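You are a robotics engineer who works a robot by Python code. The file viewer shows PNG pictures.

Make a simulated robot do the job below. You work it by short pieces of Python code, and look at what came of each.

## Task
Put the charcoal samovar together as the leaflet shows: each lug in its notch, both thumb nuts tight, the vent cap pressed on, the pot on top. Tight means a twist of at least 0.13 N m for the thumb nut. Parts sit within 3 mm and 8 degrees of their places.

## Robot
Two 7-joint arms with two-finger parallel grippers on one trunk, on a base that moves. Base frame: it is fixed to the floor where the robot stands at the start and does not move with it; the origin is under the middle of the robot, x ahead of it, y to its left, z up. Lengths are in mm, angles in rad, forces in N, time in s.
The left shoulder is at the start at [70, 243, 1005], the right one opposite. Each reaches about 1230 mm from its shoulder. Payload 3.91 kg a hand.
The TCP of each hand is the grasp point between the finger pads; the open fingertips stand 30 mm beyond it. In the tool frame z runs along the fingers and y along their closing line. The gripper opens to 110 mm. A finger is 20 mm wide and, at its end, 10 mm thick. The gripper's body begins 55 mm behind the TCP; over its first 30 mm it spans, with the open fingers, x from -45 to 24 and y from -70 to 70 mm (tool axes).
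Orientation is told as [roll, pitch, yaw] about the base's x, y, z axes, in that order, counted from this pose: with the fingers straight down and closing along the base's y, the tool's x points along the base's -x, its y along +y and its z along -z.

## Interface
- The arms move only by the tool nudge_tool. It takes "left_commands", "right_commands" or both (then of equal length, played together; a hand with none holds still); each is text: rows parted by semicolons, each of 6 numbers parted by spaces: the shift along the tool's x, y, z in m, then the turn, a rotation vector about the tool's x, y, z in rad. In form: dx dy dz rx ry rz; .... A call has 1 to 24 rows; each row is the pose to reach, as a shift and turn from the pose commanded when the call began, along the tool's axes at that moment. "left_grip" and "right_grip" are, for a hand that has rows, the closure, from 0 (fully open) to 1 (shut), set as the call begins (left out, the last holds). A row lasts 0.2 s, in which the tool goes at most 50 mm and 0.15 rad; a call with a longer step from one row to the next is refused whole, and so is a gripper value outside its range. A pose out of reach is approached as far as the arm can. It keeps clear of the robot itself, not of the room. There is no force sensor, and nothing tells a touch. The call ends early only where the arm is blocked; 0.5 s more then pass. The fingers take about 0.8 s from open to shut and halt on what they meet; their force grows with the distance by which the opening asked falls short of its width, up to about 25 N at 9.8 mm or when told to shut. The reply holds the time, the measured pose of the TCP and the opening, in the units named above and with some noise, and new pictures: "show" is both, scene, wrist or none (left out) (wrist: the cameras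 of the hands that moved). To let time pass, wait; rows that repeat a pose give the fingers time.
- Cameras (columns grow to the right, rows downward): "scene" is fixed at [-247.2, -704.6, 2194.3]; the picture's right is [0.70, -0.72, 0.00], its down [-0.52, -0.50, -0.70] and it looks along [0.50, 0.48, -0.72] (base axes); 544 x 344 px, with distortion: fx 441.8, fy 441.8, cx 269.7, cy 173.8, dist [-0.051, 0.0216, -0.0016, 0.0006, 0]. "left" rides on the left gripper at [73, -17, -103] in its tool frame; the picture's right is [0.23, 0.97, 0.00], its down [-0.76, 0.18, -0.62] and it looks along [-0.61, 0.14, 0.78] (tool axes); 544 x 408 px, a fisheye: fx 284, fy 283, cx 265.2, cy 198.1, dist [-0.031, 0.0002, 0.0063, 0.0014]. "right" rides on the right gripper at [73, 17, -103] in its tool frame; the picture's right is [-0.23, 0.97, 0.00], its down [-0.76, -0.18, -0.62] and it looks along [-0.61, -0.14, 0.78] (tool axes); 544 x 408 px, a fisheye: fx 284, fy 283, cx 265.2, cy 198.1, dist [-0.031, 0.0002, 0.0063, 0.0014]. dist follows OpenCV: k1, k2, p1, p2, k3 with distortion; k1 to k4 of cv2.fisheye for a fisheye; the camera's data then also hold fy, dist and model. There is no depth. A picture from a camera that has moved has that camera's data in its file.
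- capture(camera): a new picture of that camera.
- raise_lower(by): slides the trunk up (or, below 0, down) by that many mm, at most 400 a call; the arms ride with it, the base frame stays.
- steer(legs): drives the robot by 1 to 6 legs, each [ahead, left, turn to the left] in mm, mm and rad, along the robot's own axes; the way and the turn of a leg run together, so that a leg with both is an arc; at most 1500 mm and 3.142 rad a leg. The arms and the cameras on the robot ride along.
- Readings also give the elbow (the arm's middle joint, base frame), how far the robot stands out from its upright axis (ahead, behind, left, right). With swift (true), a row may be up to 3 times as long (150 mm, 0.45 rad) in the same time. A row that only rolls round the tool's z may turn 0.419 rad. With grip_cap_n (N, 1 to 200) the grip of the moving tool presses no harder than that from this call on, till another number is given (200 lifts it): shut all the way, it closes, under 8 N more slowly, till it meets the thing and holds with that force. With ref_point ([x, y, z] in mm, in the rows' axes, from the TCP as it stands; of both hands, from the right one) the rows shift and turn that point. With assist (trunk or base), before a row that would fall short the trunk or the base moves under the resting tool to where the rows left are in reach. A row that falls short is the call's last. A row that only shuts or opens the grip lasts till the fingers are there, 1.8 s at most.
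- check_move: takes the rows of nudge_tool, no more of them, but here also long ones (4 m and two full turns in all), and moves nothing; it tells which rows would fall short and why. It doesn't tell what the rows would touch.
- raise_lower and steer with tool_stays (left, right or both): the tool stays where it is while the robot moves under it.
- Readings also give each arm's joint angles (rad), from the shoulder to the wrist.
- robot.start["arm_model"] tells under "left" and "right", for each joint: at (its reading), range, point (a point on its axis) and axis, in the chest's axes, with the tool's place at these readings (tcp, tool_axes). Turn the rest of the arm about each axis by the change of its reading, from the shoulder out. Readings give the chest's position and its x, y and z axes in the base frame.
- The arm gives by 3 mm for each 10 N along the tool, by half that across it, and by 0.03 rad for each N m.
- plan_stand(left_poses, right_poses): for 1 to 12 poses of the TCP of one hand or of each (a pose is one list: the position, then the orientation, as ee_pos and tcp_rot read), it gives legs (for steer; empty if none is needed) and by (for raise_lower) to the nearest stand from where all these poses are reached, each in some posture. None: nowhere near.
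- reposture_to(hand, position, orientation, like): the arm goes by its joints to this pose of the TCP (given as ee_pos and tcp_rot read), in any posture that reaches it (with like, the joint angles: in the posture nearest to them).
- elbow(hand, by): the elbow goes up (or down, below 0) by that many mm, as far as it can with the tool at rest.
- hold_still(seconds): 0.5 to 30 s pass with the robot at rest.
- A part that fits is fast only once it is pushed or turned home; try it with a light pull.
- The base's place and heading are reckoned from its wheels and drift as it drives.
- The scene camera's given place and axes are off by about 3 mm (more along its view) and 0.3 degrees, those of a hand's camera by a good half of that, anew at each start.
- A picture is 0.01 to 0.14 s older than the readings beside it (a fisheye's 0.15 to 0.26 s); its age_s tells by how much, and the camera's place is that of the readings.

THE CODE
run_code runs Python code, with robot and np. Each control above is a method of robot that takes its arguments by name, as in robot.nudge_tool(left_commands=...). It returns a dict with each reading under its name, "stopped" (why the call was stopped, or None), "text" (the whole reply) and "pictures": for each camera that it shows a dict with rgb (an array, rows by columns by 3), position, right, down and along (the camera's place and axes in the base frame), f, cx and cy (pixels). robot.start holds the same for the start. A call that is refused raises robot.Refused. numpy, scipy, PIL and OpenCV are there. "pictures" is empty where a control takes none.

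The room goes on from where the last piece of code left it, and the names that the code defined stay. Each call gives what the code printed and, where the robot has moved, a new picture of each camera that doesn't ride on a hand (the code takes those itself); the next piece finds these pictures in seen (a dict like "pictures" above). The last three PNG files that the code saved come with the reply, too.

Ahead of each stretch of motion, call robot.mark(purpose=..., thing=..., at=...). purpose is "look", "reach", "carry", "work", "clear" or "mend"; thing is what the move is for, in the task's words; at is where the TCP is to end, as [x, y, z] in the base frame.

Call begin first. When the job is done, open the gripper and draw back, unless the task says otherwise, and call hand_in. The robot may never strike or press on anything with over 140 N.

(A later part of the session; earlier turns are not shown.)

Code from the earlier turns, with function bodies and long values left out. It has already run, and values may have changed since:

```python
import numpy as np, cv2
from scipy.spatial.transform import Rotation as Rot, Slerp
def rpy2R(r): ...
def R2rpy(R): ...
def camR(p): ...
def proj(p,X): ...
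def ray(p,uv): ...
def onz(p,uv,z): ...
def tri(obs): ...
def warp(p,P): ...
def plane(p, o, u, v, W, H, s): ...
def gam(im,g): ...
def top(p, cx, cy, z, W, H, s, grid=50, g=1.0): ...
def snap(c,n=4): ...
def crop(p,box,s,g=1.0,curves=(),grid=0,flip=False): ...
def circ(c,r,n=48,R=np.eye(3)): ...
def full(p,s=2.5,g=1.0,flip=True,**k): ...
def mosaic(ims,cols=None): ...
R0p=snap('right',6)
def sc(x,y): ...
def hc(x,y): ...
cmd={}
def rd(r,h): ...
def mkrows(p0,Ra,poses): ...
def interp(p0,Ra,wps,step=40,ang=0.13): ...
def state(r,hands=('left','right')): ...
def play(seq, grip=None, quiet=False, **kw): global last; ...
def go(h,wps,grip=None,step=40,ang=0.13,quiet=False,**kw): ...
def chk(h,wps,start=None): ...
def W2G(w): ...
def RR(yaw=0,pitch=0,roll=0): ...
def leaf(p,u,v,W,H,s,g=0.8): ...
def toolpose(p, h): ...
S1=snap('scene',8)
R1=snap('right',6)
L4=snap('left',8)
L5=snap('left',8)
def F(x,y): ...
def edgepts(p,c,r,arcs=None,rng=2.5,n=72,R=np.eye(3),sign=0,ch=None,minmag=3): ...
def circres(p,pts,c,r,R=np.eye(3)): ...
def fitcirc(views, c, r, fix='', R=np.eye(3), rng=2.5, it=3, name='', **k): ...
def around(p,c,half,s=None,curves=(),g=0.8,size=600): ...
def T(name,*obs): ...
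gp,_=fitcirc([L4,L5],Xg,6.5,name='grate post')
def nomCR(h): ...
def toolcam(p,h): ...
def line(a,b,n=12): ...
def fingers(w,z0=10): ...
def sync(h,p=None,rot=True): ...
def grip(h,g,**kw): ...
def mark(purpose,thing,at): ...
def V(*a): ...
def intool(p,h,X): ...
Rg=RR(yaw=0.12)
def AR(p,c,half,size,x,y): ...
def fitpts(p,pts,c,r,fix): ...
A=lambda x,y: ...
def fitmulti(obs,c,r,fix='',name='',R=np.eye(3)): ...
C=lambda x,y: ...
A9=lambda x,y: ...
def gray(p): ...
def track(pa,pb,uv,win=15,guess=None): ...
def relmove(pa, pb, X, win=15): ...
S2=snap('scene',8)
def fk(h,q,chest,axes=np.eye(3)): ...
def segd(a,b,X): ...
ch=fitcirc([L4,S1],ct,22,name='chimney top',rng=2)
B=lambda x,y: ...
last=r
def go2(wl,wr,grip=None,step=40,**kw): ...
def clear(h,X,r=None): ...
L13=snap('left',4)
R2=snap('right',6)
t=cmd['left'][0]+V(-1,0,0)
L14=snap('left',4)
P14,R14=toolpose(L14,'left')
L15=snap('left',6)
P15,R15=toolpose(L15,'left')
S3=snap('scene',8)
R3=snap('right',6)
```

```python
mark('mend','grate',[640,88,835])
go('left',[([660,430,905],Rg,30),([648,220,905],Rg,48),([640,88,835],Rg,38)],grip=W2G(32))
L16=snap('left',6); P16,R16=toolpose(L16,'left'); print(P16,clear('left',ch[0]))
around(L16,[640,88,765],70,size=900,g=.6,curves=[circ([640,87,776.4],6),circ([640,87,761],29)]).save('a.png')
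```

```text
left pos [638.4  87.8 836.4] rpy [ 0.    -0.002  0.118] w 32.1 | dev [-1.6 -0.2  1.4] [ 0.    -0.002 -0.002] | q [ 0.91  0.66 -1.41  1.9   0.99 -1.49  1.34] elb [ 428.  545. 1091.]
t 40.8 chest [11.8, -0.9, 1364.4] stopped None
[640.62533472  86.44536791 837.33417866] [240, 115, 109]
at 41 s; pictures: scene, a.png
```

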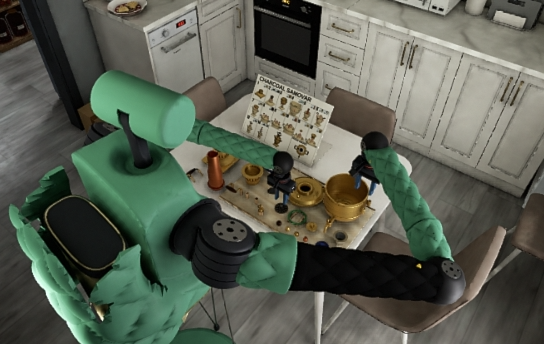

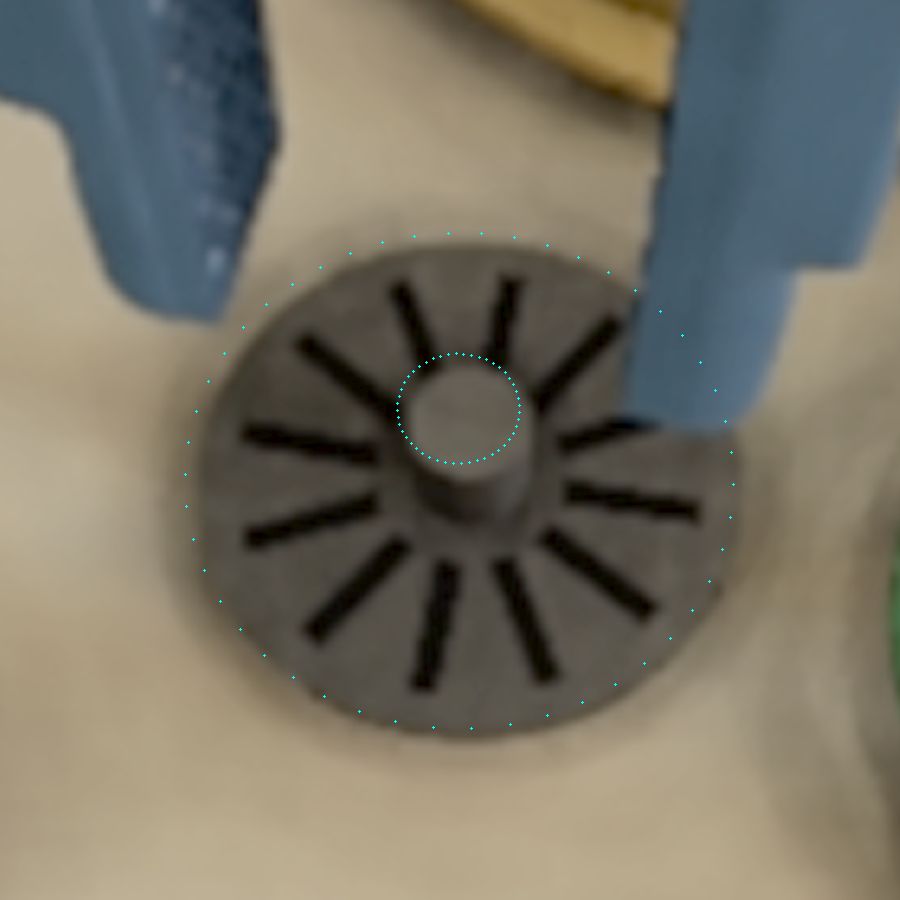

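```python
g=fitcirc([L16],[638.5,85.7,775],6,fix='z',name='post',sign=-1,minmag=1.5)
d=fitcirc([(L16,[(0,290)])],[638.5,85.7,761],29,fix='z',name='disc',sign=1)
ot=intool(L16,'left',d[0]); print(ot)
t=cmd['left'][0]+Rg@V(ot[0],ot[1]-0.9,0)
mark('mend','grate',[t[0],t[1],789.5])
go('left',[([t[0],t[1],802],None,18),([t[0],t[1],789.5],None,6)])
grip('left',1)
go('left',[([t[0],t[1],797],None,4),([t[0],t[1],835],None,14)])
L17=snap('left',6); P17,R17=toolpose(L17,'left')
around(L17,P17-[0,0,35],70,size=900,g=.6,curves=[circ(P17+R17@V(0,.9,31),29)]).save('a.png')
```

```text
post c [639.5  85.6 775. ] r 6.0 n [71] res 0.10
disc c [639.1  85.6 761. ] r 29.1 n [57] res 0.10
[ 1.68627306 -0.81658546 76.33060058]
left pos [638.3  85.7 790.5] rpy [ 0.    -0.002  0.118] w 32.1 | dev [-0.2 -0.4  1. ] [ 0.    -0.002 -0.002] | q [ 0.86  0.64 -1.43  1.83  0.94 -1.44  1.32] elb [ 420.  534. 1073.]
t 42.1 chest [11.6, -0.9, 1364.5] stopped None
left pos [638.5  85.5 790.6] rpy [ 0.001 -0.001  0.118] w 10.7 | dev [-0.  -0.6  1.1] [ 0.001 -0.001 -0.002] | q [ 0.86  0.64 -1.43  1.83  0.94 -1.44  1.32] elb [ 420.  534. 1073.]
t 42.7 chest [11.5, -1.1, 1364.4] stopped None
left pos [636.8  83.6 835. ] rpy [ 0.    -0.001  0.118] w 10.7 | dev [-1.7 -2.5  0. ] [ 0.    -0.001 -0.002] | q [ 0.9   0.65 -1.41  1.9   0.98 -1.49  1.34] elb [ 430.  540. 1087.]
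t 44.1 chest [11.7, -0.9, 1364.6] stopped None
at 44 s; pictures: scene, a.png
```

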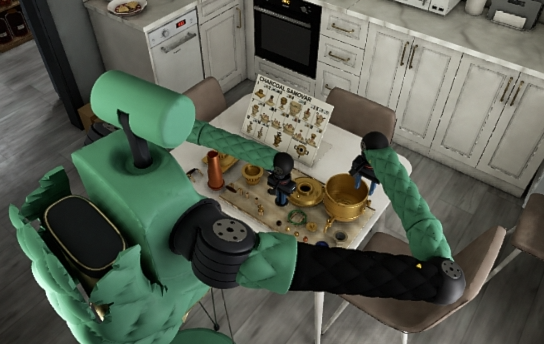

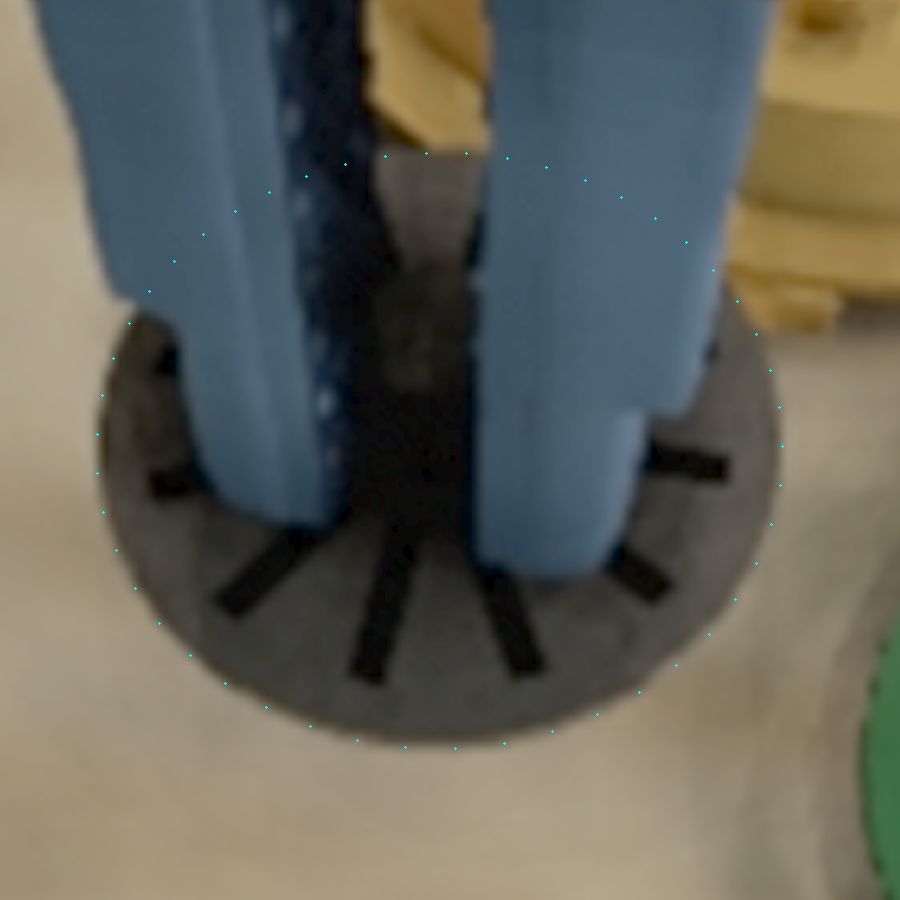

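```python
h6=r'''
def smooth(p0,Ra,poses):
    S=[(p0,Ra)]*2+list(poses)+[poses[-1]]*2; out=[]
    for i in range(2,len(S)-1):
        p=(S[i-1][0]+2*S[i][0]+S[i+1][0])/4; R=S[i][1]
        w=(Rot.from_matrix(R.T@S[i-1][1]).as_rotvec()+Rot.from_matrix(R.T@S[i+1][1]).as_rotvec())/4
        out.append((p,R@Rot.from_rotvec(w).as_matrix()))
    return out
def flow(h,wps,grip=None,step=42,ang=0.13,quiet=False,**kw):
    return play({h:smooth(*cmd[h],interp(*cmd[h],wps,step,ang))},None if grip is None else {h:grip},quiet,**kw)
def flow2(wl,wr,grip=None,step=42,**kw):
    return play({h:smooth(*cmd[h],interp(*cmd[h],w,step)) for h,w in (('left',wl),('right',wr))},grip,**kw)
def look(h,n=6):
    p=snap(h,n); P,R=toolpose(p,h); return p,P,R
'''
open('h6.py','w').write(h6); exec(h6)
mark('carry','grate',[662,489,885])
flow('left',[([646,190,905],Rg,38),([661,430,905],Rg,42),([662,489,885],Rg,28)])
L18,P18,R18=look('left'); print(P18)
around(L18,P18-[0,0,45],80,size=1000,g=.6,curves=[circ(P18+R18@V(0,.9,31),29),circ([662,488,833],35)]).save('a.png')
```

```text
left pos [660.8 487.3 885.7] rpy [ 0.    -0.001  0.118] w 10.7 | dev [-1.2 -1.7  0.7] [ 0.    -0.001 -0.002] | q [ 0.91  1.22 -1.31  1.84  1.25 -1.27  0.76] elb [ 249.  740. 1237.]
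t 48.0 chest [11.9, 2.7, 1361.6] stopped None
[662.64267306 486.95151732 886.12936562]
at 48 s; pictures: scene, a.png
```

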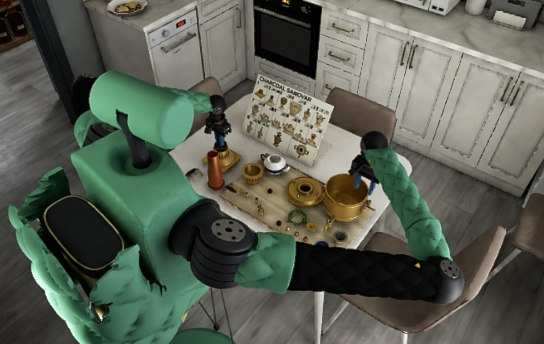

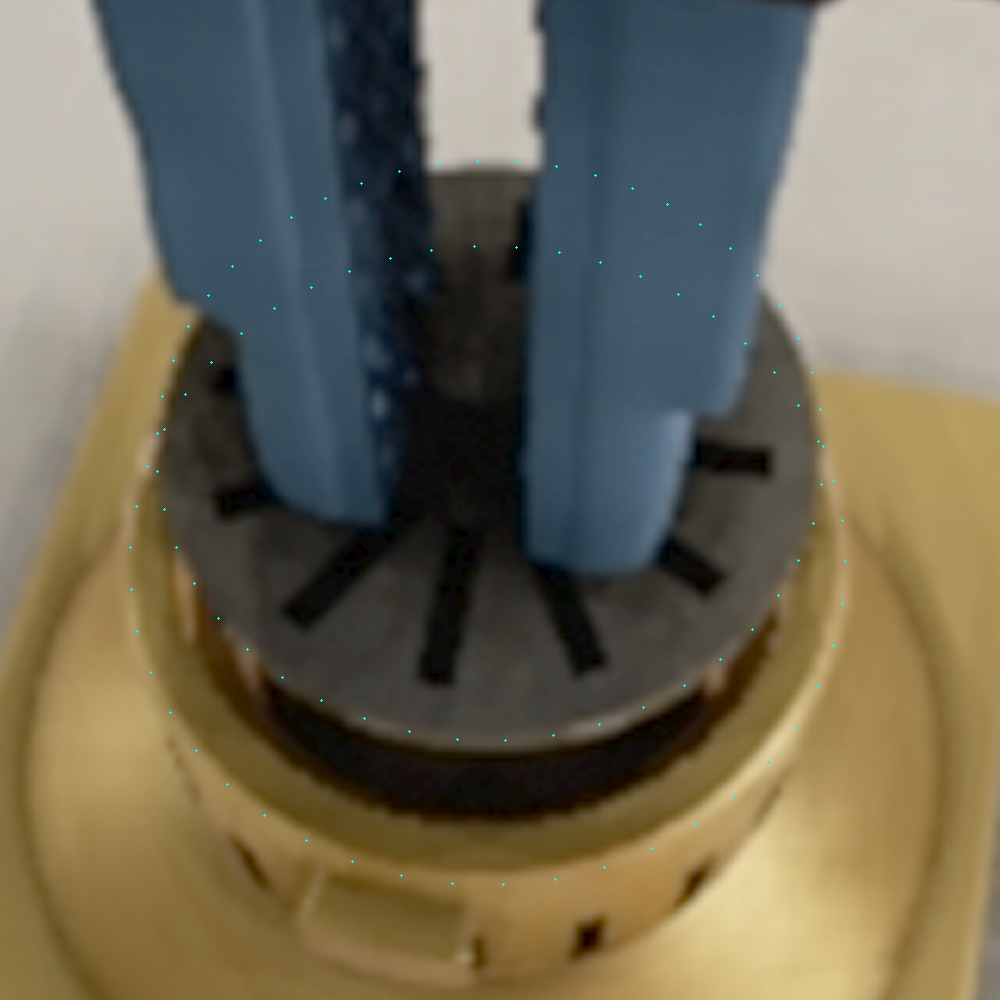

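```python
B=lambda x,y:AR(L18,P18-[0,0,45],80,1000,x,y)
o=[B(126,540),B(145,450),B(140,640),B(300,825),B(490,872),B(700,815),B(820,680),B(849,560),B(835,470)]
n1=fitmulti([(L18,o)],[662,488,833.3],34.9,'r','neck r')
n2=fitmulti([(L18,o)],[662,488,833.3],34.9,'z','neck z')
gd=fitcirc([(L18,[(60,300),(5,20)])],P18+R18@V(0,.9,31),28.6,fix='z',name='grate',rng=1.5)
print(intool(L18,'left',gd[0]),intool(L18,'left',n2[0]))
print([np.round(onz(L18,B(*u),768),1) for u in [(155,272)]])
top(L18,660,488,768,200,200,4,grid=20,g=.7).save('a.png')
```

```text
neck r [662.3 488.  835.6  34.9] [-0.1 -0.  -0.1  0.3  0.3 -0.4 -0.2 -0.   0.4]
neck z [663.3 488.4 833.3  35.4] [-0.1 -0.  -0.1  0.3  0.3 -0.4 -0.2 -0.   0.4]
grate c [662.5 487.9 855.1] r 28.7 n [24] res 0.19
[ 0.04850892  0.98109215 30.9999473 ] [-0.79678622  1.40682544 52.82925667]
[array([715.4, 562. , 768. ])]
at 48 s; pictures: a.png
```

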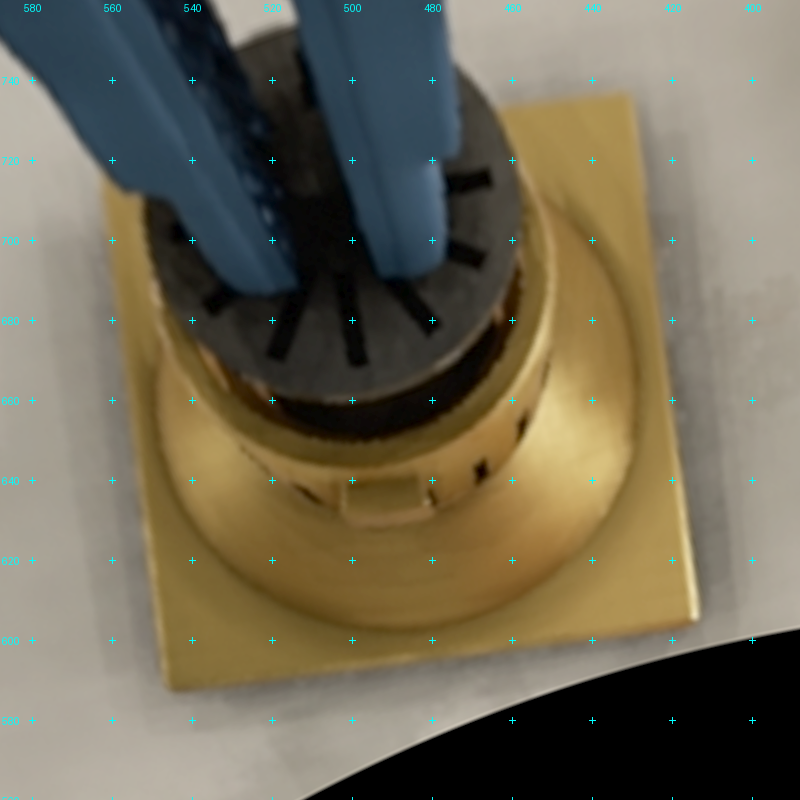

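```python
t=cmd['left'][0].copy()
mark('carry','grate',[t[0],t[1],860])
go('left',[([t[0]-0.3,t[1],871],None,7)])
L19,P19,R19=look('left'); print(P19)
n2=fitcirc([(L19,[(60,110),(250,310)])],[662,488,834.5],34.9,fix='r',name='neck',rng=2)
gd=fitcirc([(L19,[(60,300),(5,20)])],P19+R19@V(0,.9,31),28.6,fix='z',name='grate',rng=1.5)
around(L19,P19-[0,0,35],80,size=1000,g=.6,curves=[circ(*gd),circ([gd[0][0],gd[0][1],834.5],34.9)]).save('a.png')
top(L19,660,488,768,200,200,4,grid=20,g=.7).save('b.png')
```

```text
left pos [660.9 486.  872.6] rpy [ 0.    -0.001  0.118] w 10.7 | dev [-0.8 -3.   1.6] [ 0.    -0.001 -0.002] | q [ 0.9   1.22 -1.32  1.83  1.24 -1.25  0.75] elb [ 251.  736. 1231.]
t 49.1 chest [11.8, 2.8, 1361.6] stopped None
[663.03444493 486.61605134 871.23312922]
neck c [663.5 488.1 832.2] r 34.9 n [14] res 0.09
grate c [662.6 487.4 840.2] r 29.0 n [42] res 0.31
at 49 s; pictures: scene, a.png, b.png
```

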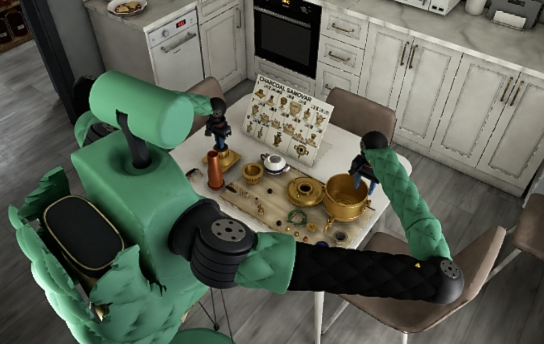

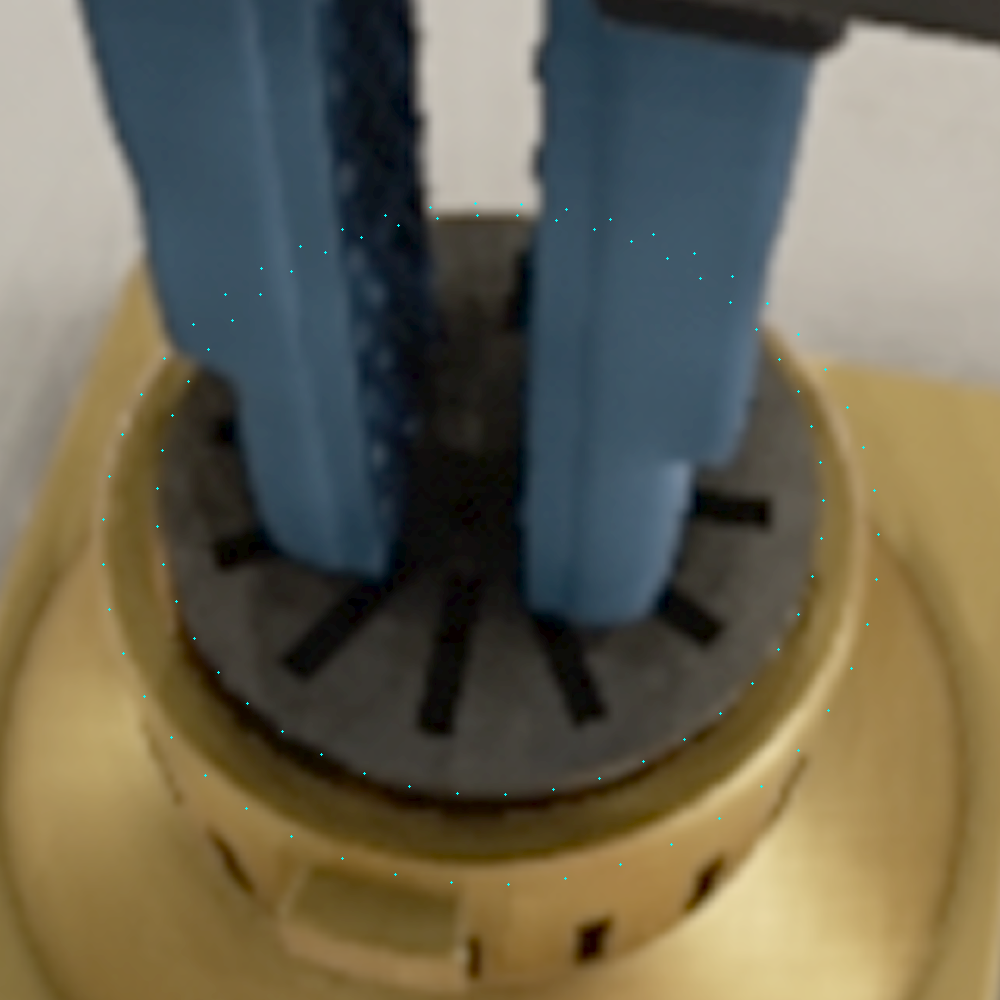

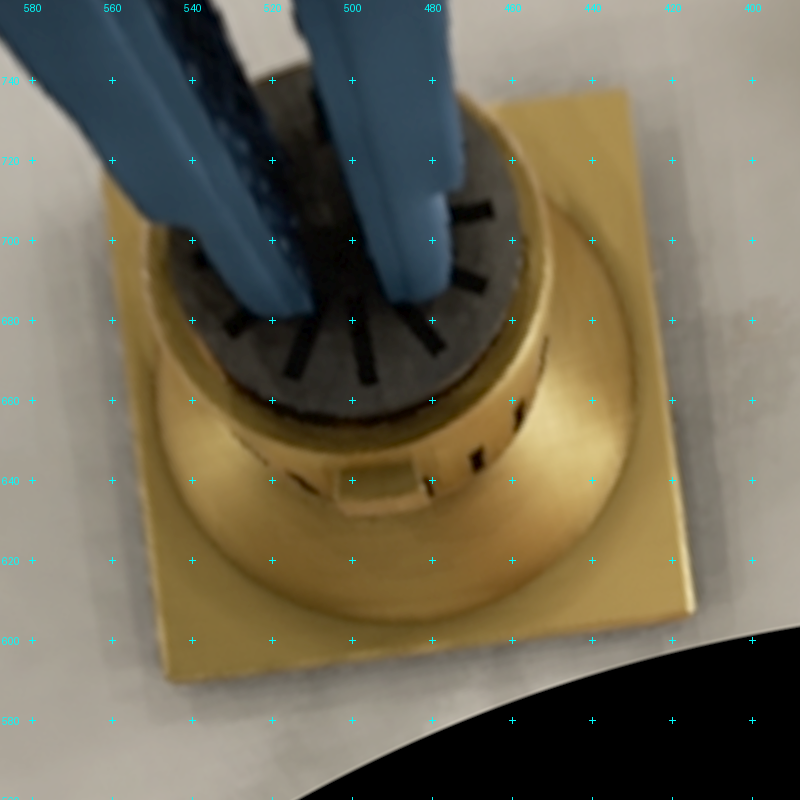

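```python
t=cmd['left'][0]+V(0.5,1.0,0)
go('left',[([t[0],t[1],869],None,3),([t[0],t[1],856],None,4.5)])
L20,P20,R20=look('left'); print(P20)
Xs=[[607,414.5,768],[589.3,546.7,768],[737.3,431.5,768]]+[onz(L19,AR(L19,P19-[0,0,35],80,1000,*u),812) for u in [(592,940),(708,882),(232,865)]]
relmove(L19,L20,Xs)
around(L20,P20-[0,0,35],85,size=1000,g=.6,curves=[circ(P20+R20@V(0,.9,31),28.7)]).save('a.png')
```

```text
left pos [661.1 487.2 860.6] rpy [ 0.    -0.001  0.118] w 10.7 | dev [-1.1 -2.8  4.6] [ 0.    -0.001 -0.002] | q [ 0.89  1.2  -1.32  1.81  1.23 -1.24  0.75] elb [ 252.  733. 1225.]
t 50.2 chest [10.4, 1.2, 1362.5] stopped None
[662.23282706 486.03687408 859.49356862]
real shift [  0.68   0.42 -11.77] res 0.09 6 read shift [ -0.7  -0.7 -11.7]
at 50 s; pictures: scene, a.png
```

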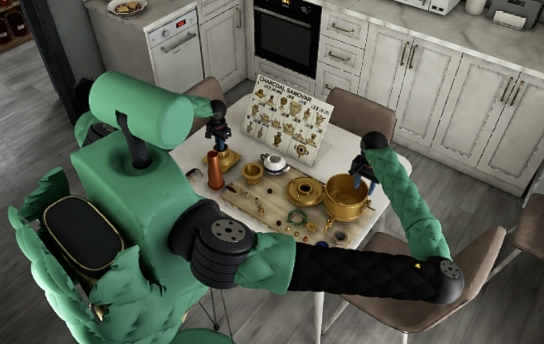

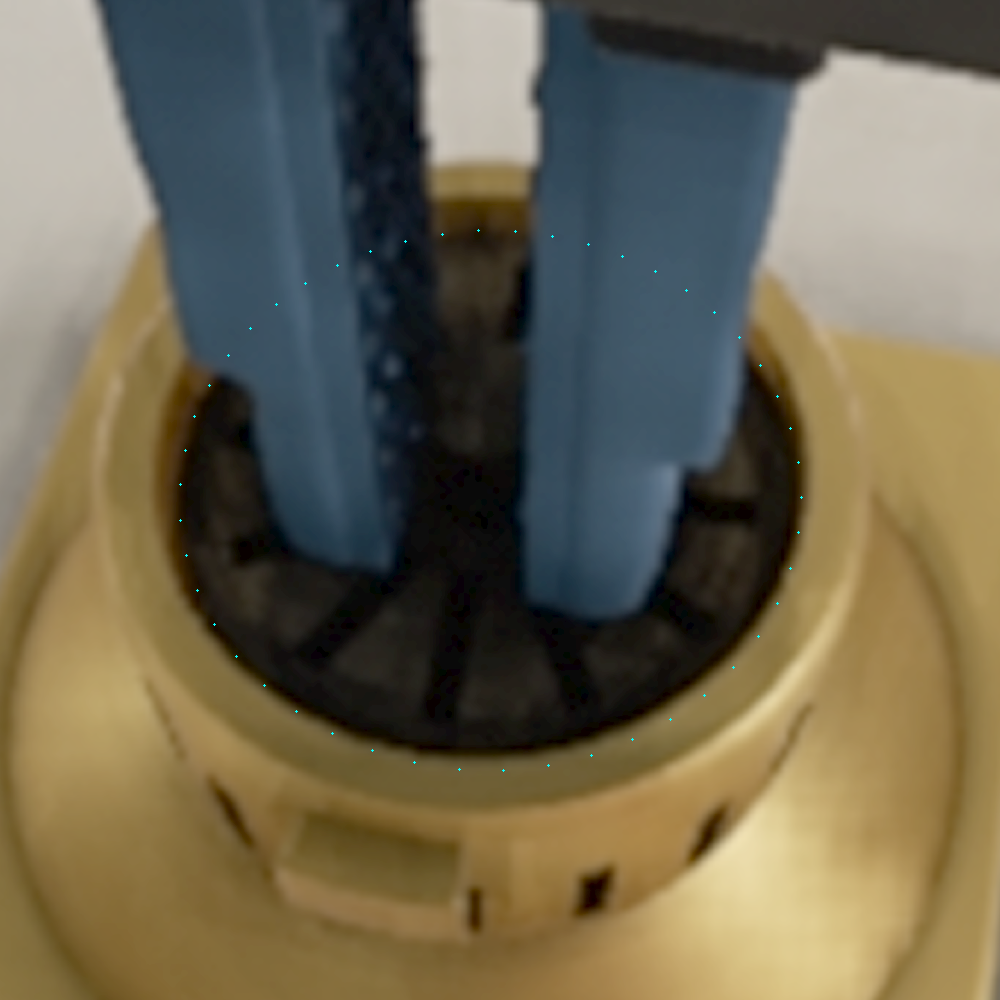

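```python
mark('clear','grate',[t[0],t[1]-10,915])
play({'left':[(V(t[0],t[1],858),Rg)]*2},{'left':W2G(24)},quiet=True)
go('left',[([t[0],t[1],880],None,12),([t[0],t[1]-10,920],None,25)])
L21,P21,R21=look('left')
around(L21,[662,488,815],70,size=600,g=.6).save('a.png')
rim=fitmulti([(R2,[F(256,715),F(300,590),F(400,523),F(615,570),F(648,700),F(625,785),F(500,880),F(330,850)]),(R0p,[hc(698,250),hc(1146,240),hc(900,476),hc(980,38),hc(780,85),hc(760,410)]),(R1,[F(415,870),F(545,747),F(680,870),F(540,998)])],[775,-128,938],90,name='rim')
rim=fitcirc([(R2,[(20,140),(290,350)]),(R0p,[(200,340),(80,150)]),(R1,[(270,100)])],rim[0],rim[1],name='rim outer',rng=2)
col=fitmulti([(R2,[F(443,775),F(505,712),F(572,772),F(512,838)]),(R0p,[hc(790,190),hc(860,120),hc(932,190),hc(865,262)]),(R1,[F(528,895),F(570,854),F(616,895),F(575,940)])],[775,-128,800],35,name='collar')
cv=[circ(*rim,96),circ(*col)]
mosaic([around(R2,rim[0]-[0,0,40],115,size=750,g=.6,curves=cv),around(R0p,rim[0]-[0,0,40],115,size=750,g=.6,curves=cv),around(R1,rim[0]-[0,0,40],70,size=750,g=.6,curves=cv),around(S1,rim[0]-[0,0,80],40,size=750,g=.6,curves=cv)],2).save('b.png')
```

```text
left pos [660.9 477.6 921.9] rpy [ 0.    -0.001  0.119] w 23.9 | dev [-1.3 -2.4  1.9] [ 0.    -0.001 -0.001] | q [ 0.95  1.24 -1.3   1.89  1.27 -1.32  0.78] elb [ 246.  747. 1251.]
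t 52.3 chest [12.1, 1.8, 1362.7] stopped None
rim [ 798.4 -115.6  907.8   86.4] [-0.5 -2.  -1.1 -2.   0.3 -2.  -0.3  2.6  0.4  0.4  0.4  1.7 -0.7  2.9
 -0.2  0.4 -0.2 -0.1]
rim outer c [ 798.1 -115.5  910.2] r 85.1 n [34, 41, 36] res 0.28
collar [ 796.8 -116.7  793.4   36.5] [ 0.4 -0.3 -0.3 -0.6  0.6 -0.   0.1 -1.   0.1  0.5  1.5 -0.2]
at 52 s; pictures: scene, a.png, b.png
```

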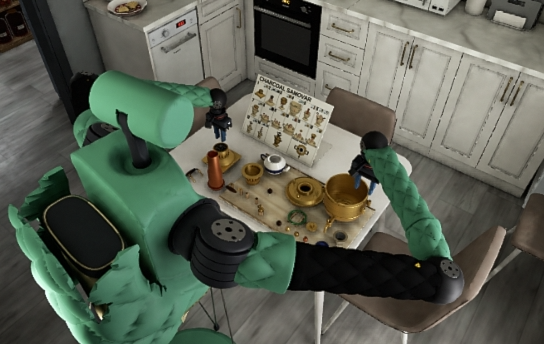

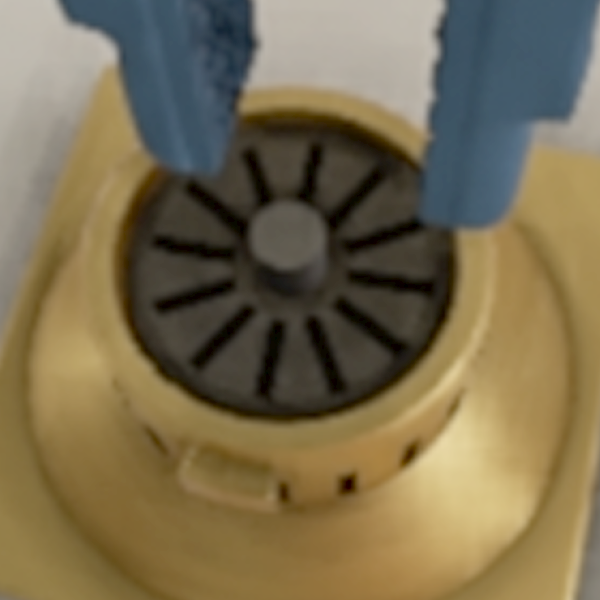

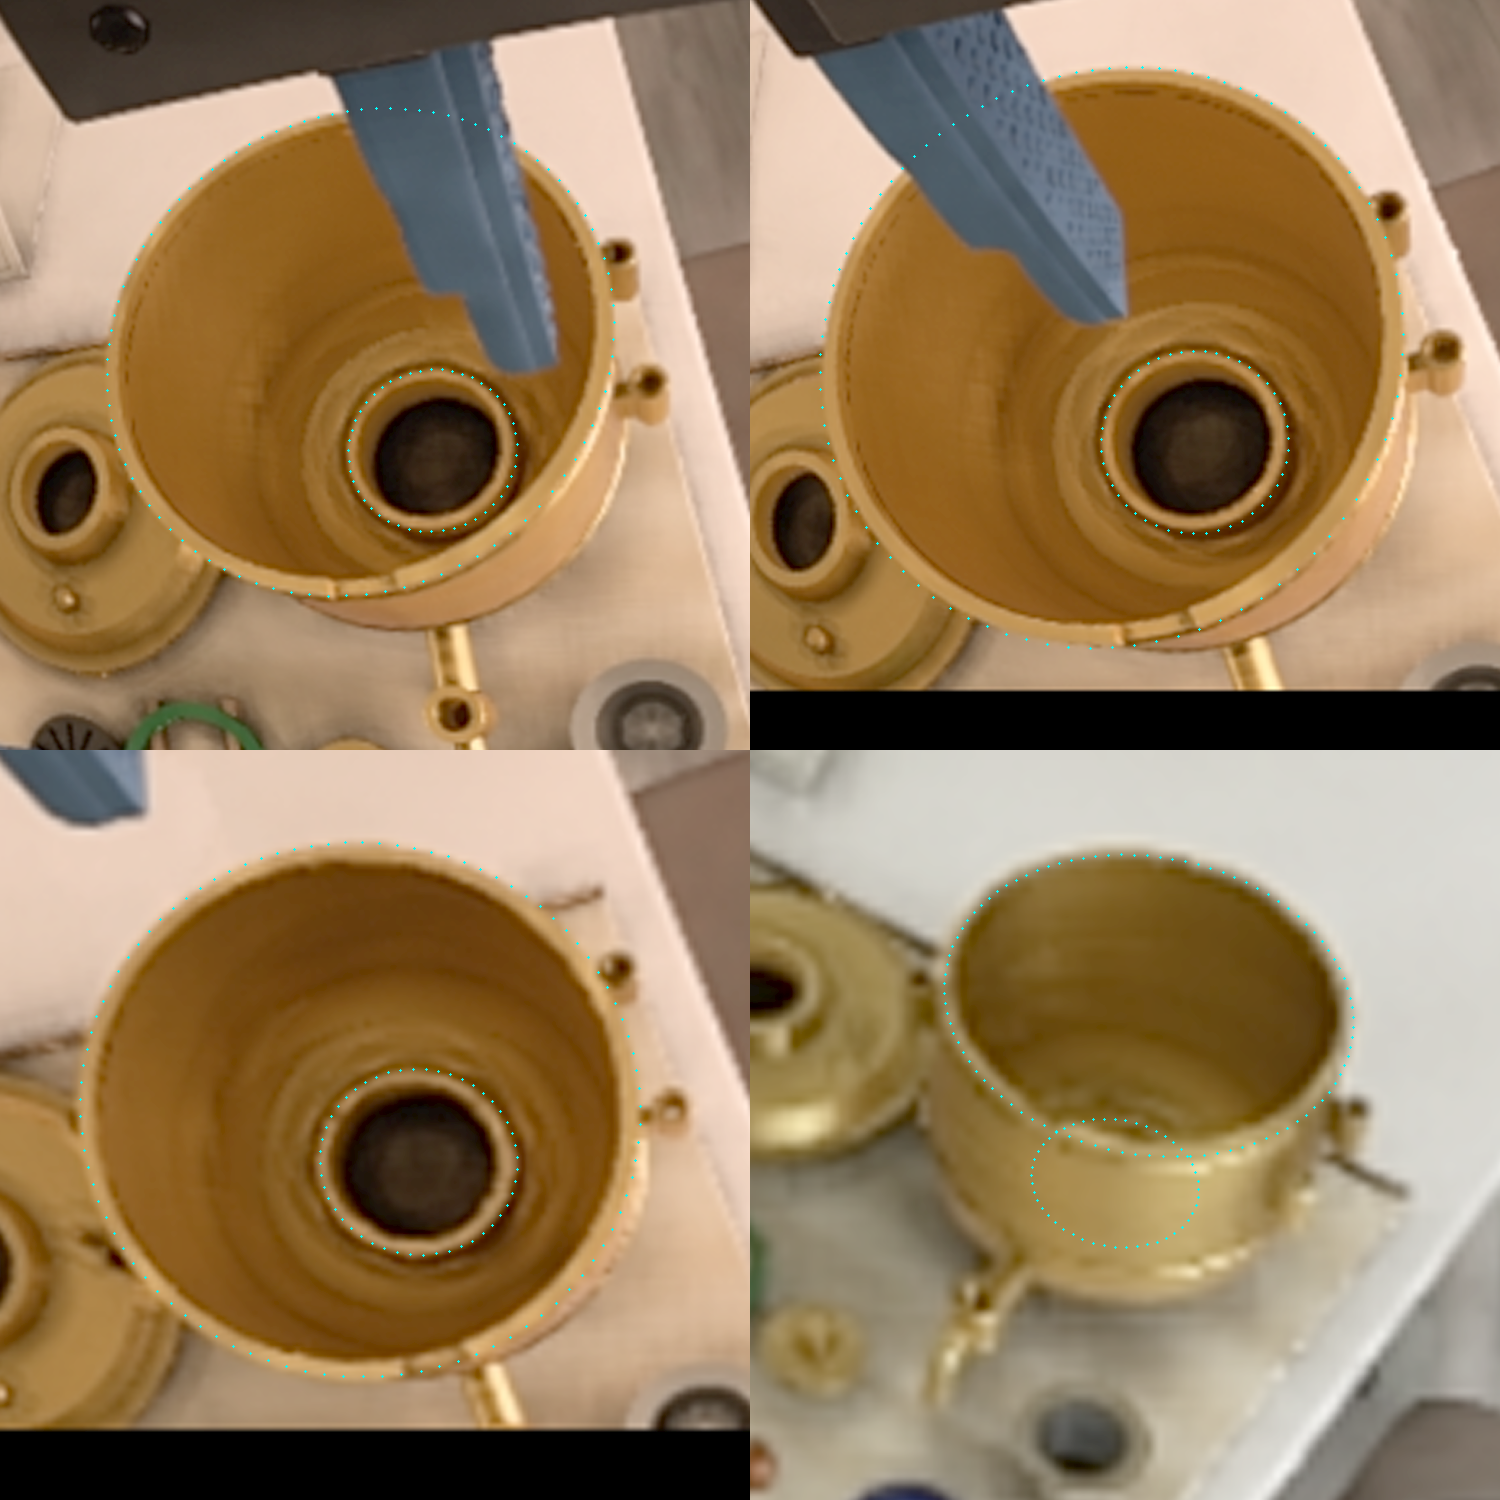

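```python
cc=rim[0]-[0,0,40]
B2=lambda x,y:AR(R2,cc,115,750,x,y); B0=lambda x,y:AR(R0p,cc,115,750,x-750,y); B1=lambda x,y:AR(R1,cc,70,750,x,y-750); BS=lambda x,y:AR(S1,rim[0]-[0,0,80],40,750,x-750,y-750)
s1=T('sock back',(R2,B2(618,252)),(R0p,B0(1387,207)),(R1,B1(618,967)))
s2=T('sock front',(R2,B2(649,381)),(R0p,B0(1441,348)),(R1,B1(669,1108)))
n1=T('notch L',(R2,B2(333,588)),(R0p,B0(1121,634)),(R1,B1(408,1367)))
n2=T('notch R',(R2,B2(396,581)),(R0p,B0(1191,617)),(R1,B1(466,1353)))
tp=T('tap hole',(R2,B2(452,711)),(S1,BS(975,1293)))
C0=V(797.8,-115.8,0)
def pol(X,C=C0): d=X-C; return round(np.hypot(d[0],d[1]),1),round(np.arctan2(d[1],d[0]),3),round(X[2],1)
print([pol(X) for X in (s1,s2,n1,n2,tp)], np.arctan2((s1-s2)[1],(s1-s2)[0]), np.linalg.norm(s1-s2))
ri=fitcirc([(R2,[(30,130)]),(R0p,[(200,340),(80,150)]),(R1,[(270,100)])],rim[0],80,name='rim inner',fix='z',sign=1,rng=2)
cv=[circ([*C0[:2],757],40),circ([*C0[:2],910],85),circ([*C0[:2],830],88)]
mosaic([around(L14,[780,-110,790],90,size=750,g=.6,curves=cv),around(L13,[740,-110,800],90,size=750,g=.6,curves=cv),around(L5,[790,-110,840],90,size=750,g=.6,curves=cv),around(L4,[790,-110,840],60,size=750,g=.6,curves=cv)],2).save('a.png')
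```

```text
sock back [ 834.  -203.1  880.2] [(-0.1, 0.1), (0.5, -0.1), (-0.2, 0.0)]
sock front [ 783.6 -208.6  884.8] [(0.5, 0.5), (0.3, -0.9), (-0.5, 0.2)]
notch L [ 715.4 -117.9  910.8] [(-0.6, 0.2), (0.6, -1.0), (0.0, 0.3)]
notch R [ 717.9 -135.   908.6] [(-0.1, 0.1), (0.4, -1.6), (-0.1, 0.8)]
tap hole [ 683.4 -127.7  827.2] [(1.7, -0.4), (0.5, 0.3)]
[(np.float64(94.5), np.float64(-1.178), np.float64(880.2)), (np.float64(93.9), np.float64(-1.722), np.float64(884.8)), (np.float64(82.4), np.float64(-3.117), np.float64(910.8)), (np.float64(82.2), np.float64(-2.906), np.float64(908.6)), (np.float64(115.0), np.float64(-3.038), np.float64(827.2))] 0.10853755802891428 50.84654338146461
rim inner c [ 798.4 -115.5  910.2] r 80.0 n [20, 44, 39] res 0.39
at 52 s; pictures: a.png
```

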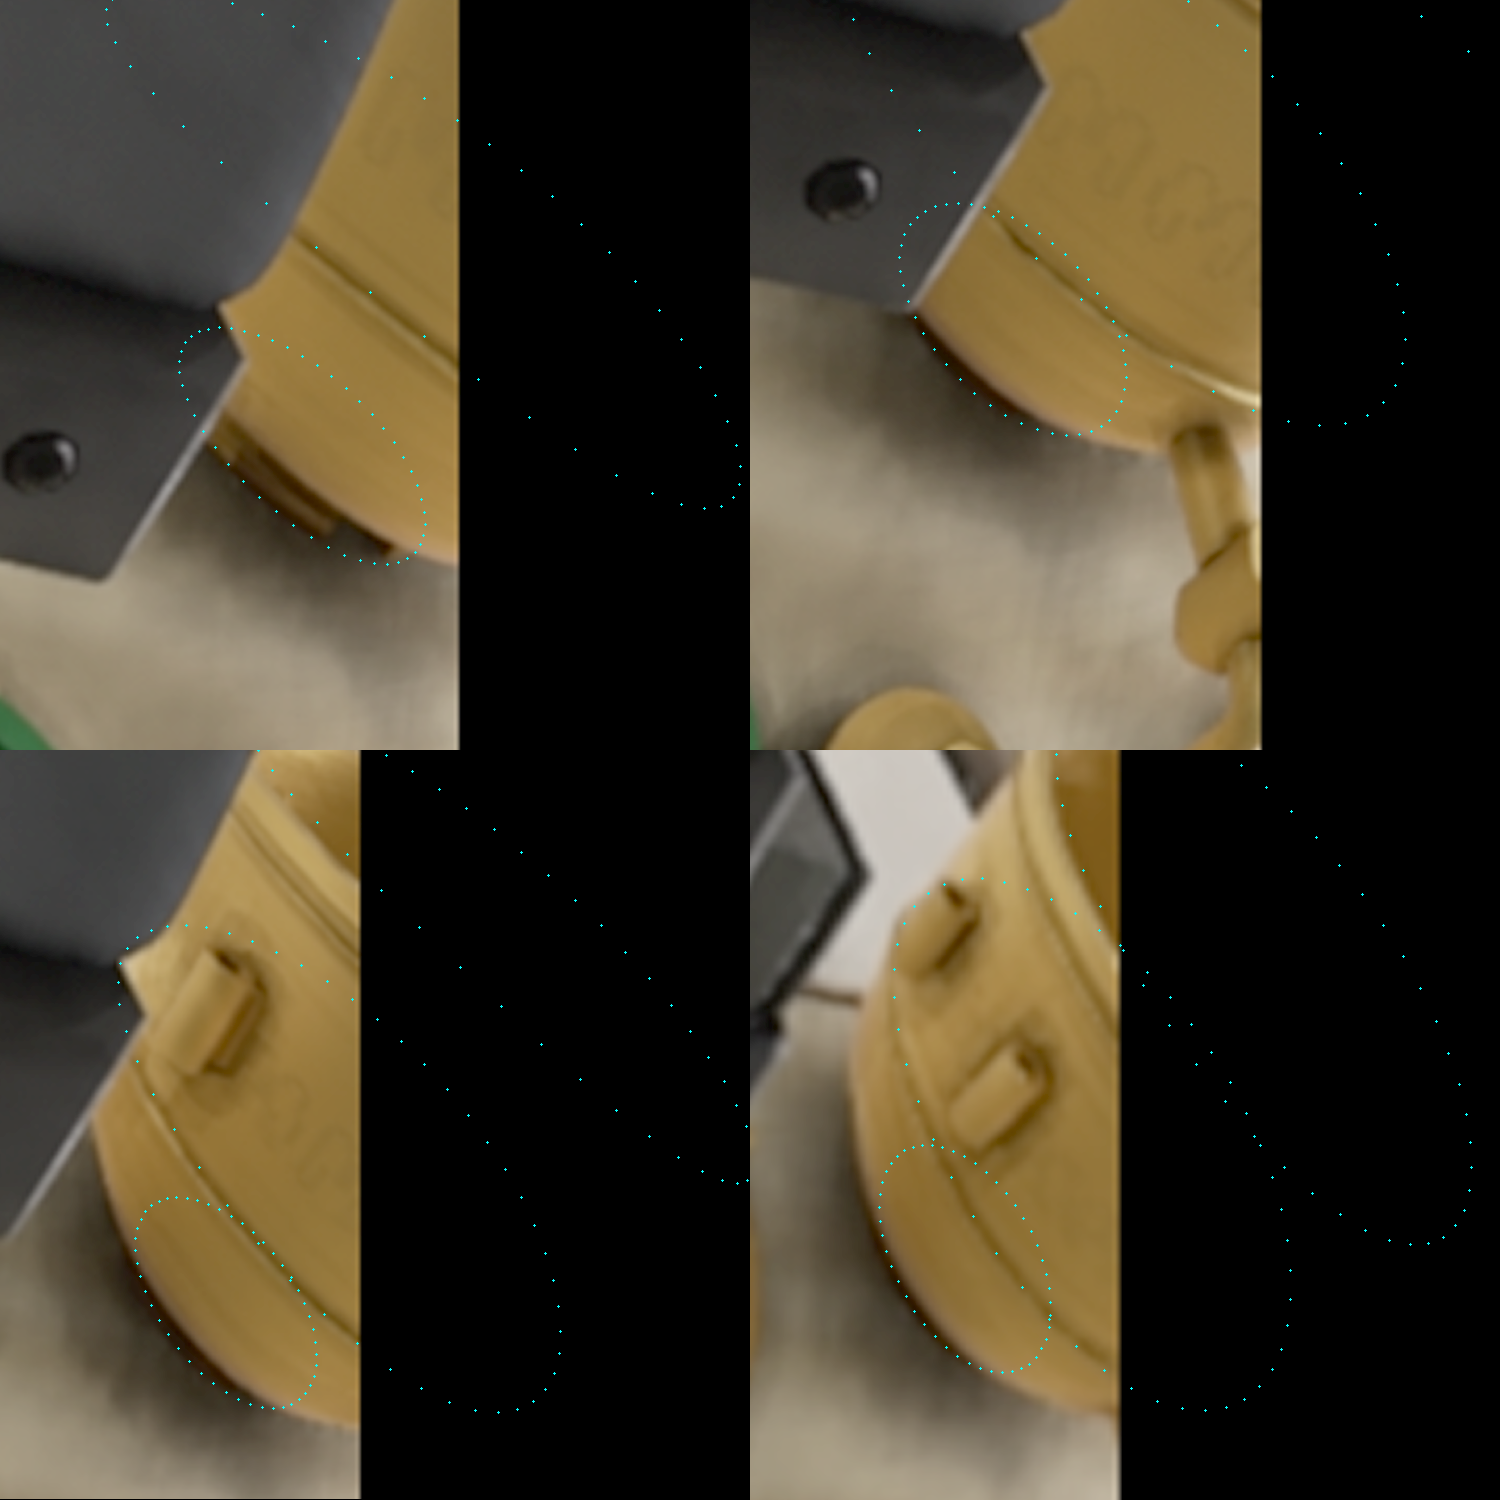

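```python
ey=V(-np.sin(.12),np.cos(.12),0); ex=V(np.cos(.12),np.sin(.12),0); ez=V(0,0,1)
pl=C0+ey*82.5; pr_=C0-ey*82.5
r=robot.check_move(left_commands=mkrows(*cmd['left'],[(pl+ez*975,Rg),(pl+ez*905,Rg)]),right_commands=mkrows(*cmd['right'],[(pr_+ez*975,Rg),(pr_+ez*905,Rg)])); print(r['text'])
mark('reach','body',pl+ez*965)
flow2([([690,330,975],Rg,46),([775,20,985],Rg,46),(pl+ez*965,Rg,25)],[(pr_+ez*965,Rg,10)],grip={'left':W2G(40),'right':W2G(40)})
L22,PL,RL=look('left'); R4,PR,RR_=look('right'); print(PL,PR)
cv=[circ(*rim,96),circ(*col)]
full(L22,g=.7,curves=cv).save('a.png'); full(R4,g=.7,curves=cv).save('b.png')
```

```text
every row is in reach
left pos [785.8 -34.8 967.7] rpy [0.    0.001 0.119] w 39.8 | dev [-2.1 -0.9  2.7] [-0.     0.001 -0.001] | q [ 1.13  0.38 -1.35  1.59  1.16 -1.62  1.27] elb [ 537.  404. 1154.]
right pos [ 807.4 -199.9  964.9] rpy [0.002 0.003 0.118] w 39.7 | dev [-0.3 -2.2 -0.1] [ 0.002  0.003 -0.002] | q [ 1.16  0.73 -1.38  1.67 -1.89  1.51 -2.34] elb [ 465. -572. 1203.]
t 56.4 chest [15.4, -2.1, 1365.8] stopped None
[789.09490164 -34.66565542 967.19853723] [ 807.8958431  -199.76850267  965.04766962]
at 56 s; pictures: scene, a.png, b.png
```

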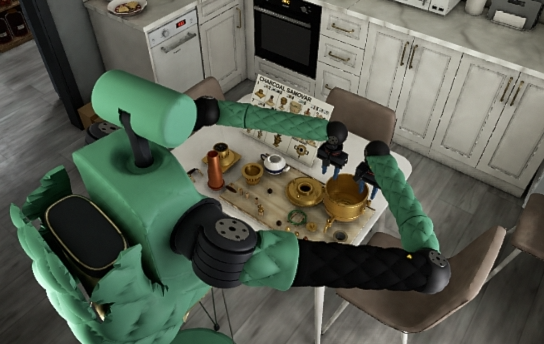

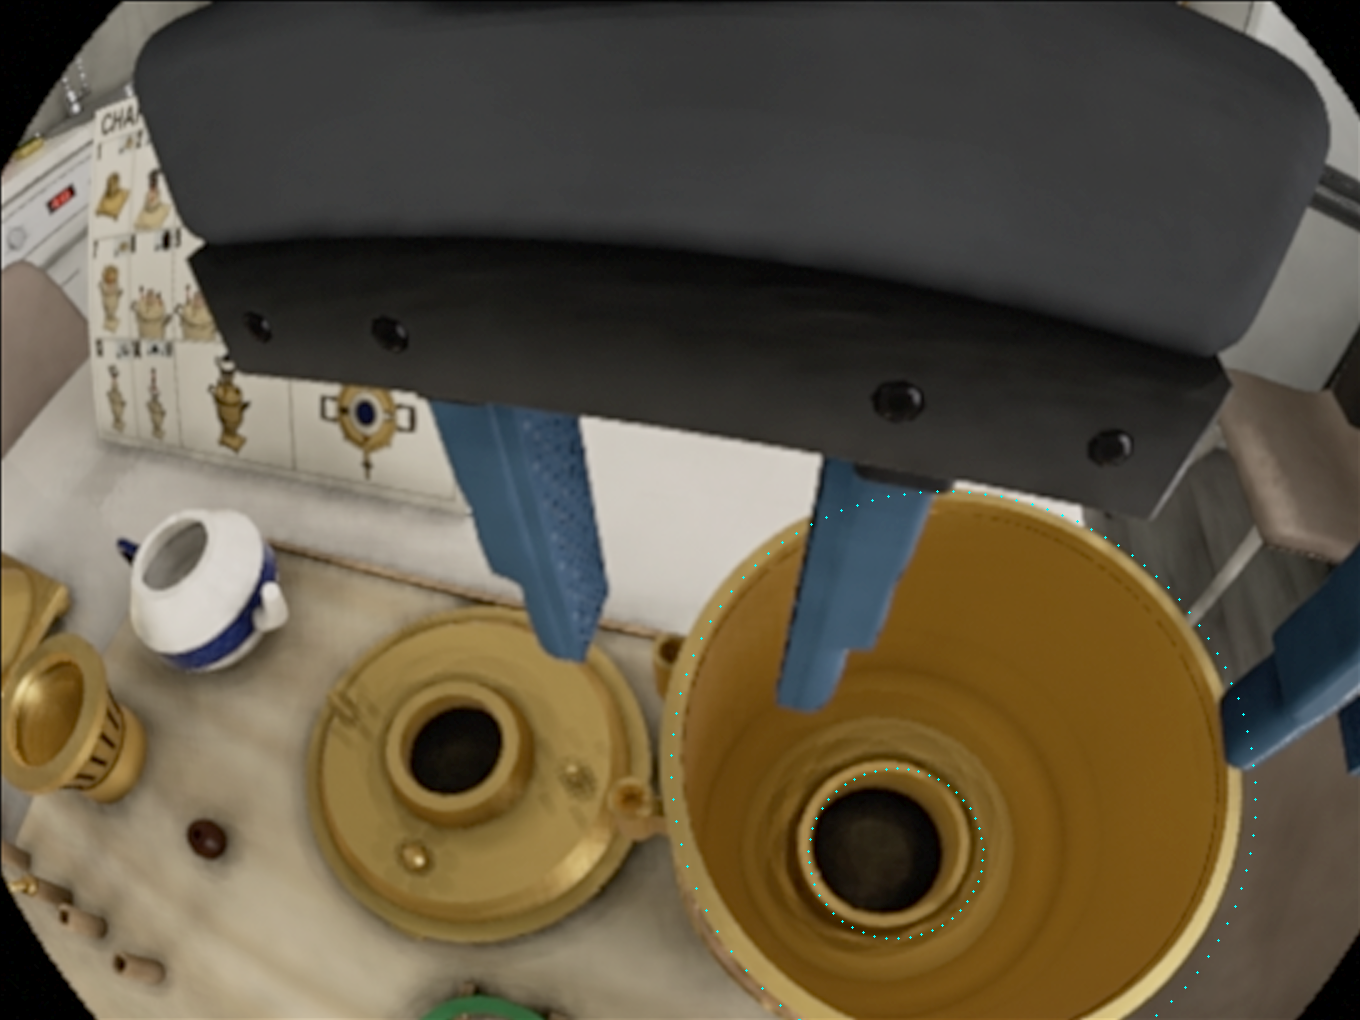

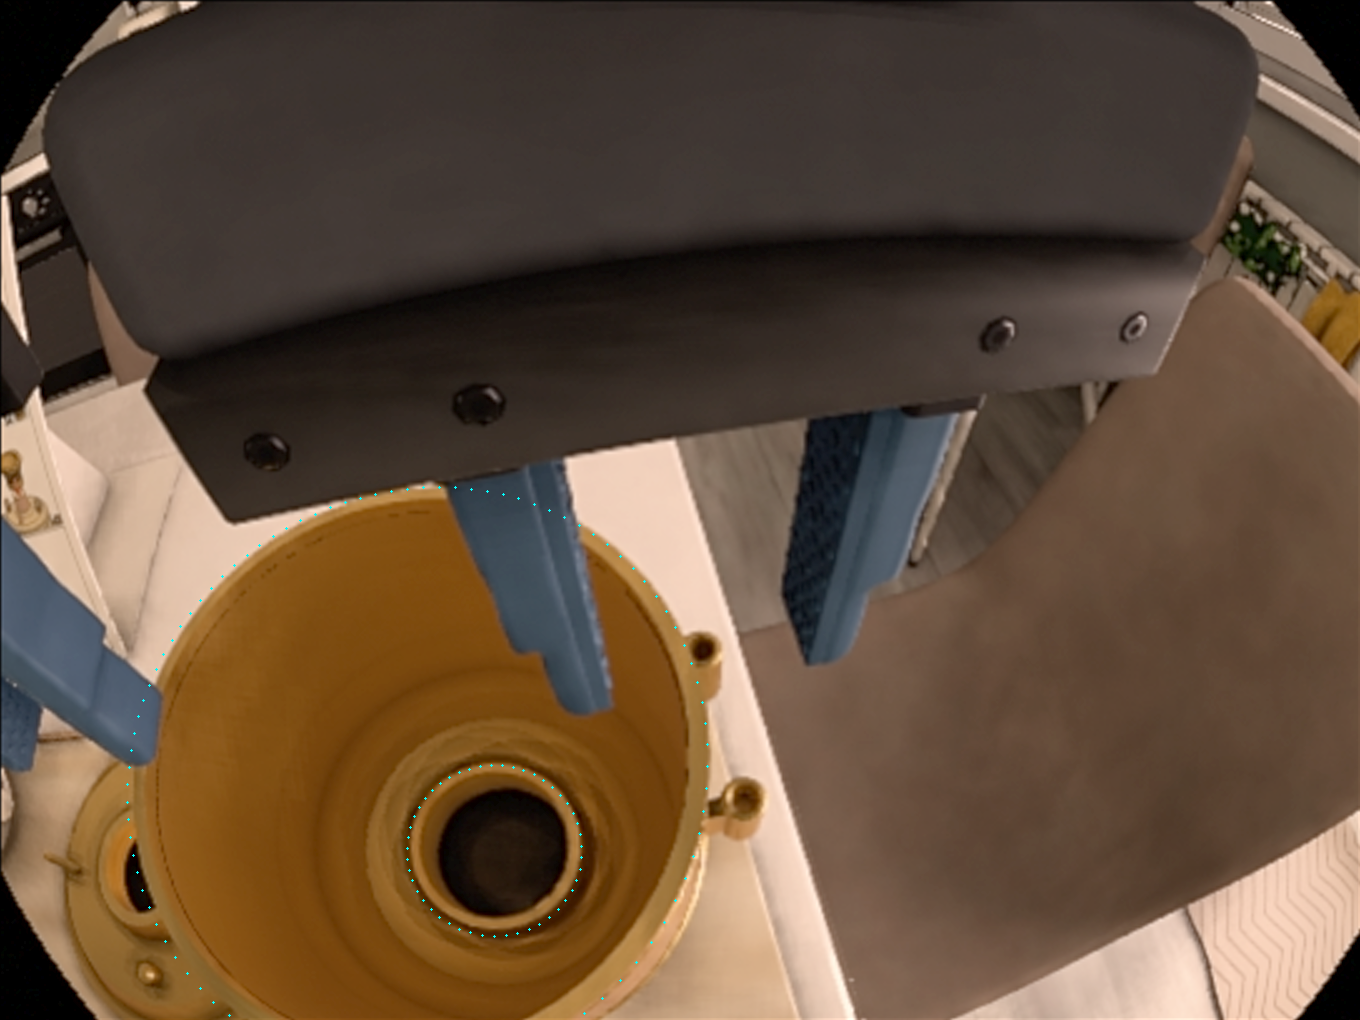

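```python
rl=fitcirc([(L22,[(40,140),(200,345)])],rim[0]+[2,4,0],85,fix='z',name='L rim',rng=4)
rr=fitcirc([(R4,[(15,60),(100,150),(215,330)])],rim[0],85,fix='z',name='R rim',rng=3)
rr3=fitcirc([(R4,[(15,60),(100,150),(215,330)]),(R2,[(20,140),(290,350)]),(R0p,[(200,340),(80,150)]),(R1,[(270,100)])],rim[0],85,name='R rim all',rng=2)
cl=fitcirc([L22],col[0]+[2,4,0],36,fix='z',name='L collar',rng=2.5,sign=-1)
cr=fitcirc([R4],col[0],36,fix='z',name='R collar',rng=2.5,sign=-1)
cr3=fitcirc([R4,R2,R0p,R1],col[0],36,name='R collar all',rng=2.5,sign=-1)
print('L',intool(L22,'left',rl[0]),intool(L22,'left',cl[0])); print('R',intool(R4,'right',rr[0]),intool(R4,'right',cr[0]))
mosaic([around(L22,rl[0]-[0,0,20],135,size=750,g=.7,curves=[circ(*rl,96),circ(*cl)]),around(R4,rr[0]-[0,0,20],135,size=750,g=.7,curves=[circ(*rr,96),circ(*cr)]),around(L22,cl[0],55,size=750,g=.5,curves=[circ(*cl)]),around(R4,cr[0],55,size=750,g=.5,curves=[circ(*cr)])],2).save('a.png')
```

```text
L rim c [ 799.5 -110.6  910.2] r 83.7 n [41] res 0.18
R rim c [ 798.9 -117.   910.2] r 84.3 n [34] res 0.11
R rim all c [ 798.4 -115.7  909.4] r 85.2 n [29, 34, 43, 35] res 0.44
L collar c [ 799.7 -110.6  793.4] r 35.5 n [72] res 0.09
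R collar c [ 798.8 -117.3  793.4] r 35.5 n [72] res 0.10
R collar all c [ 800.  -114.8  786.3] r 36.4 n [72, 72, 72, 72] res 0.41
L [ -1.47080986 -76.77595834  56.84299645] [ -1.66354083 -77.10284884 173.56984176]
R [-0.89729222 83.18895128 55.00683271] [ -1.0294519   82.72051565 171.73365233]
at 56 s; pictures: a.png
```

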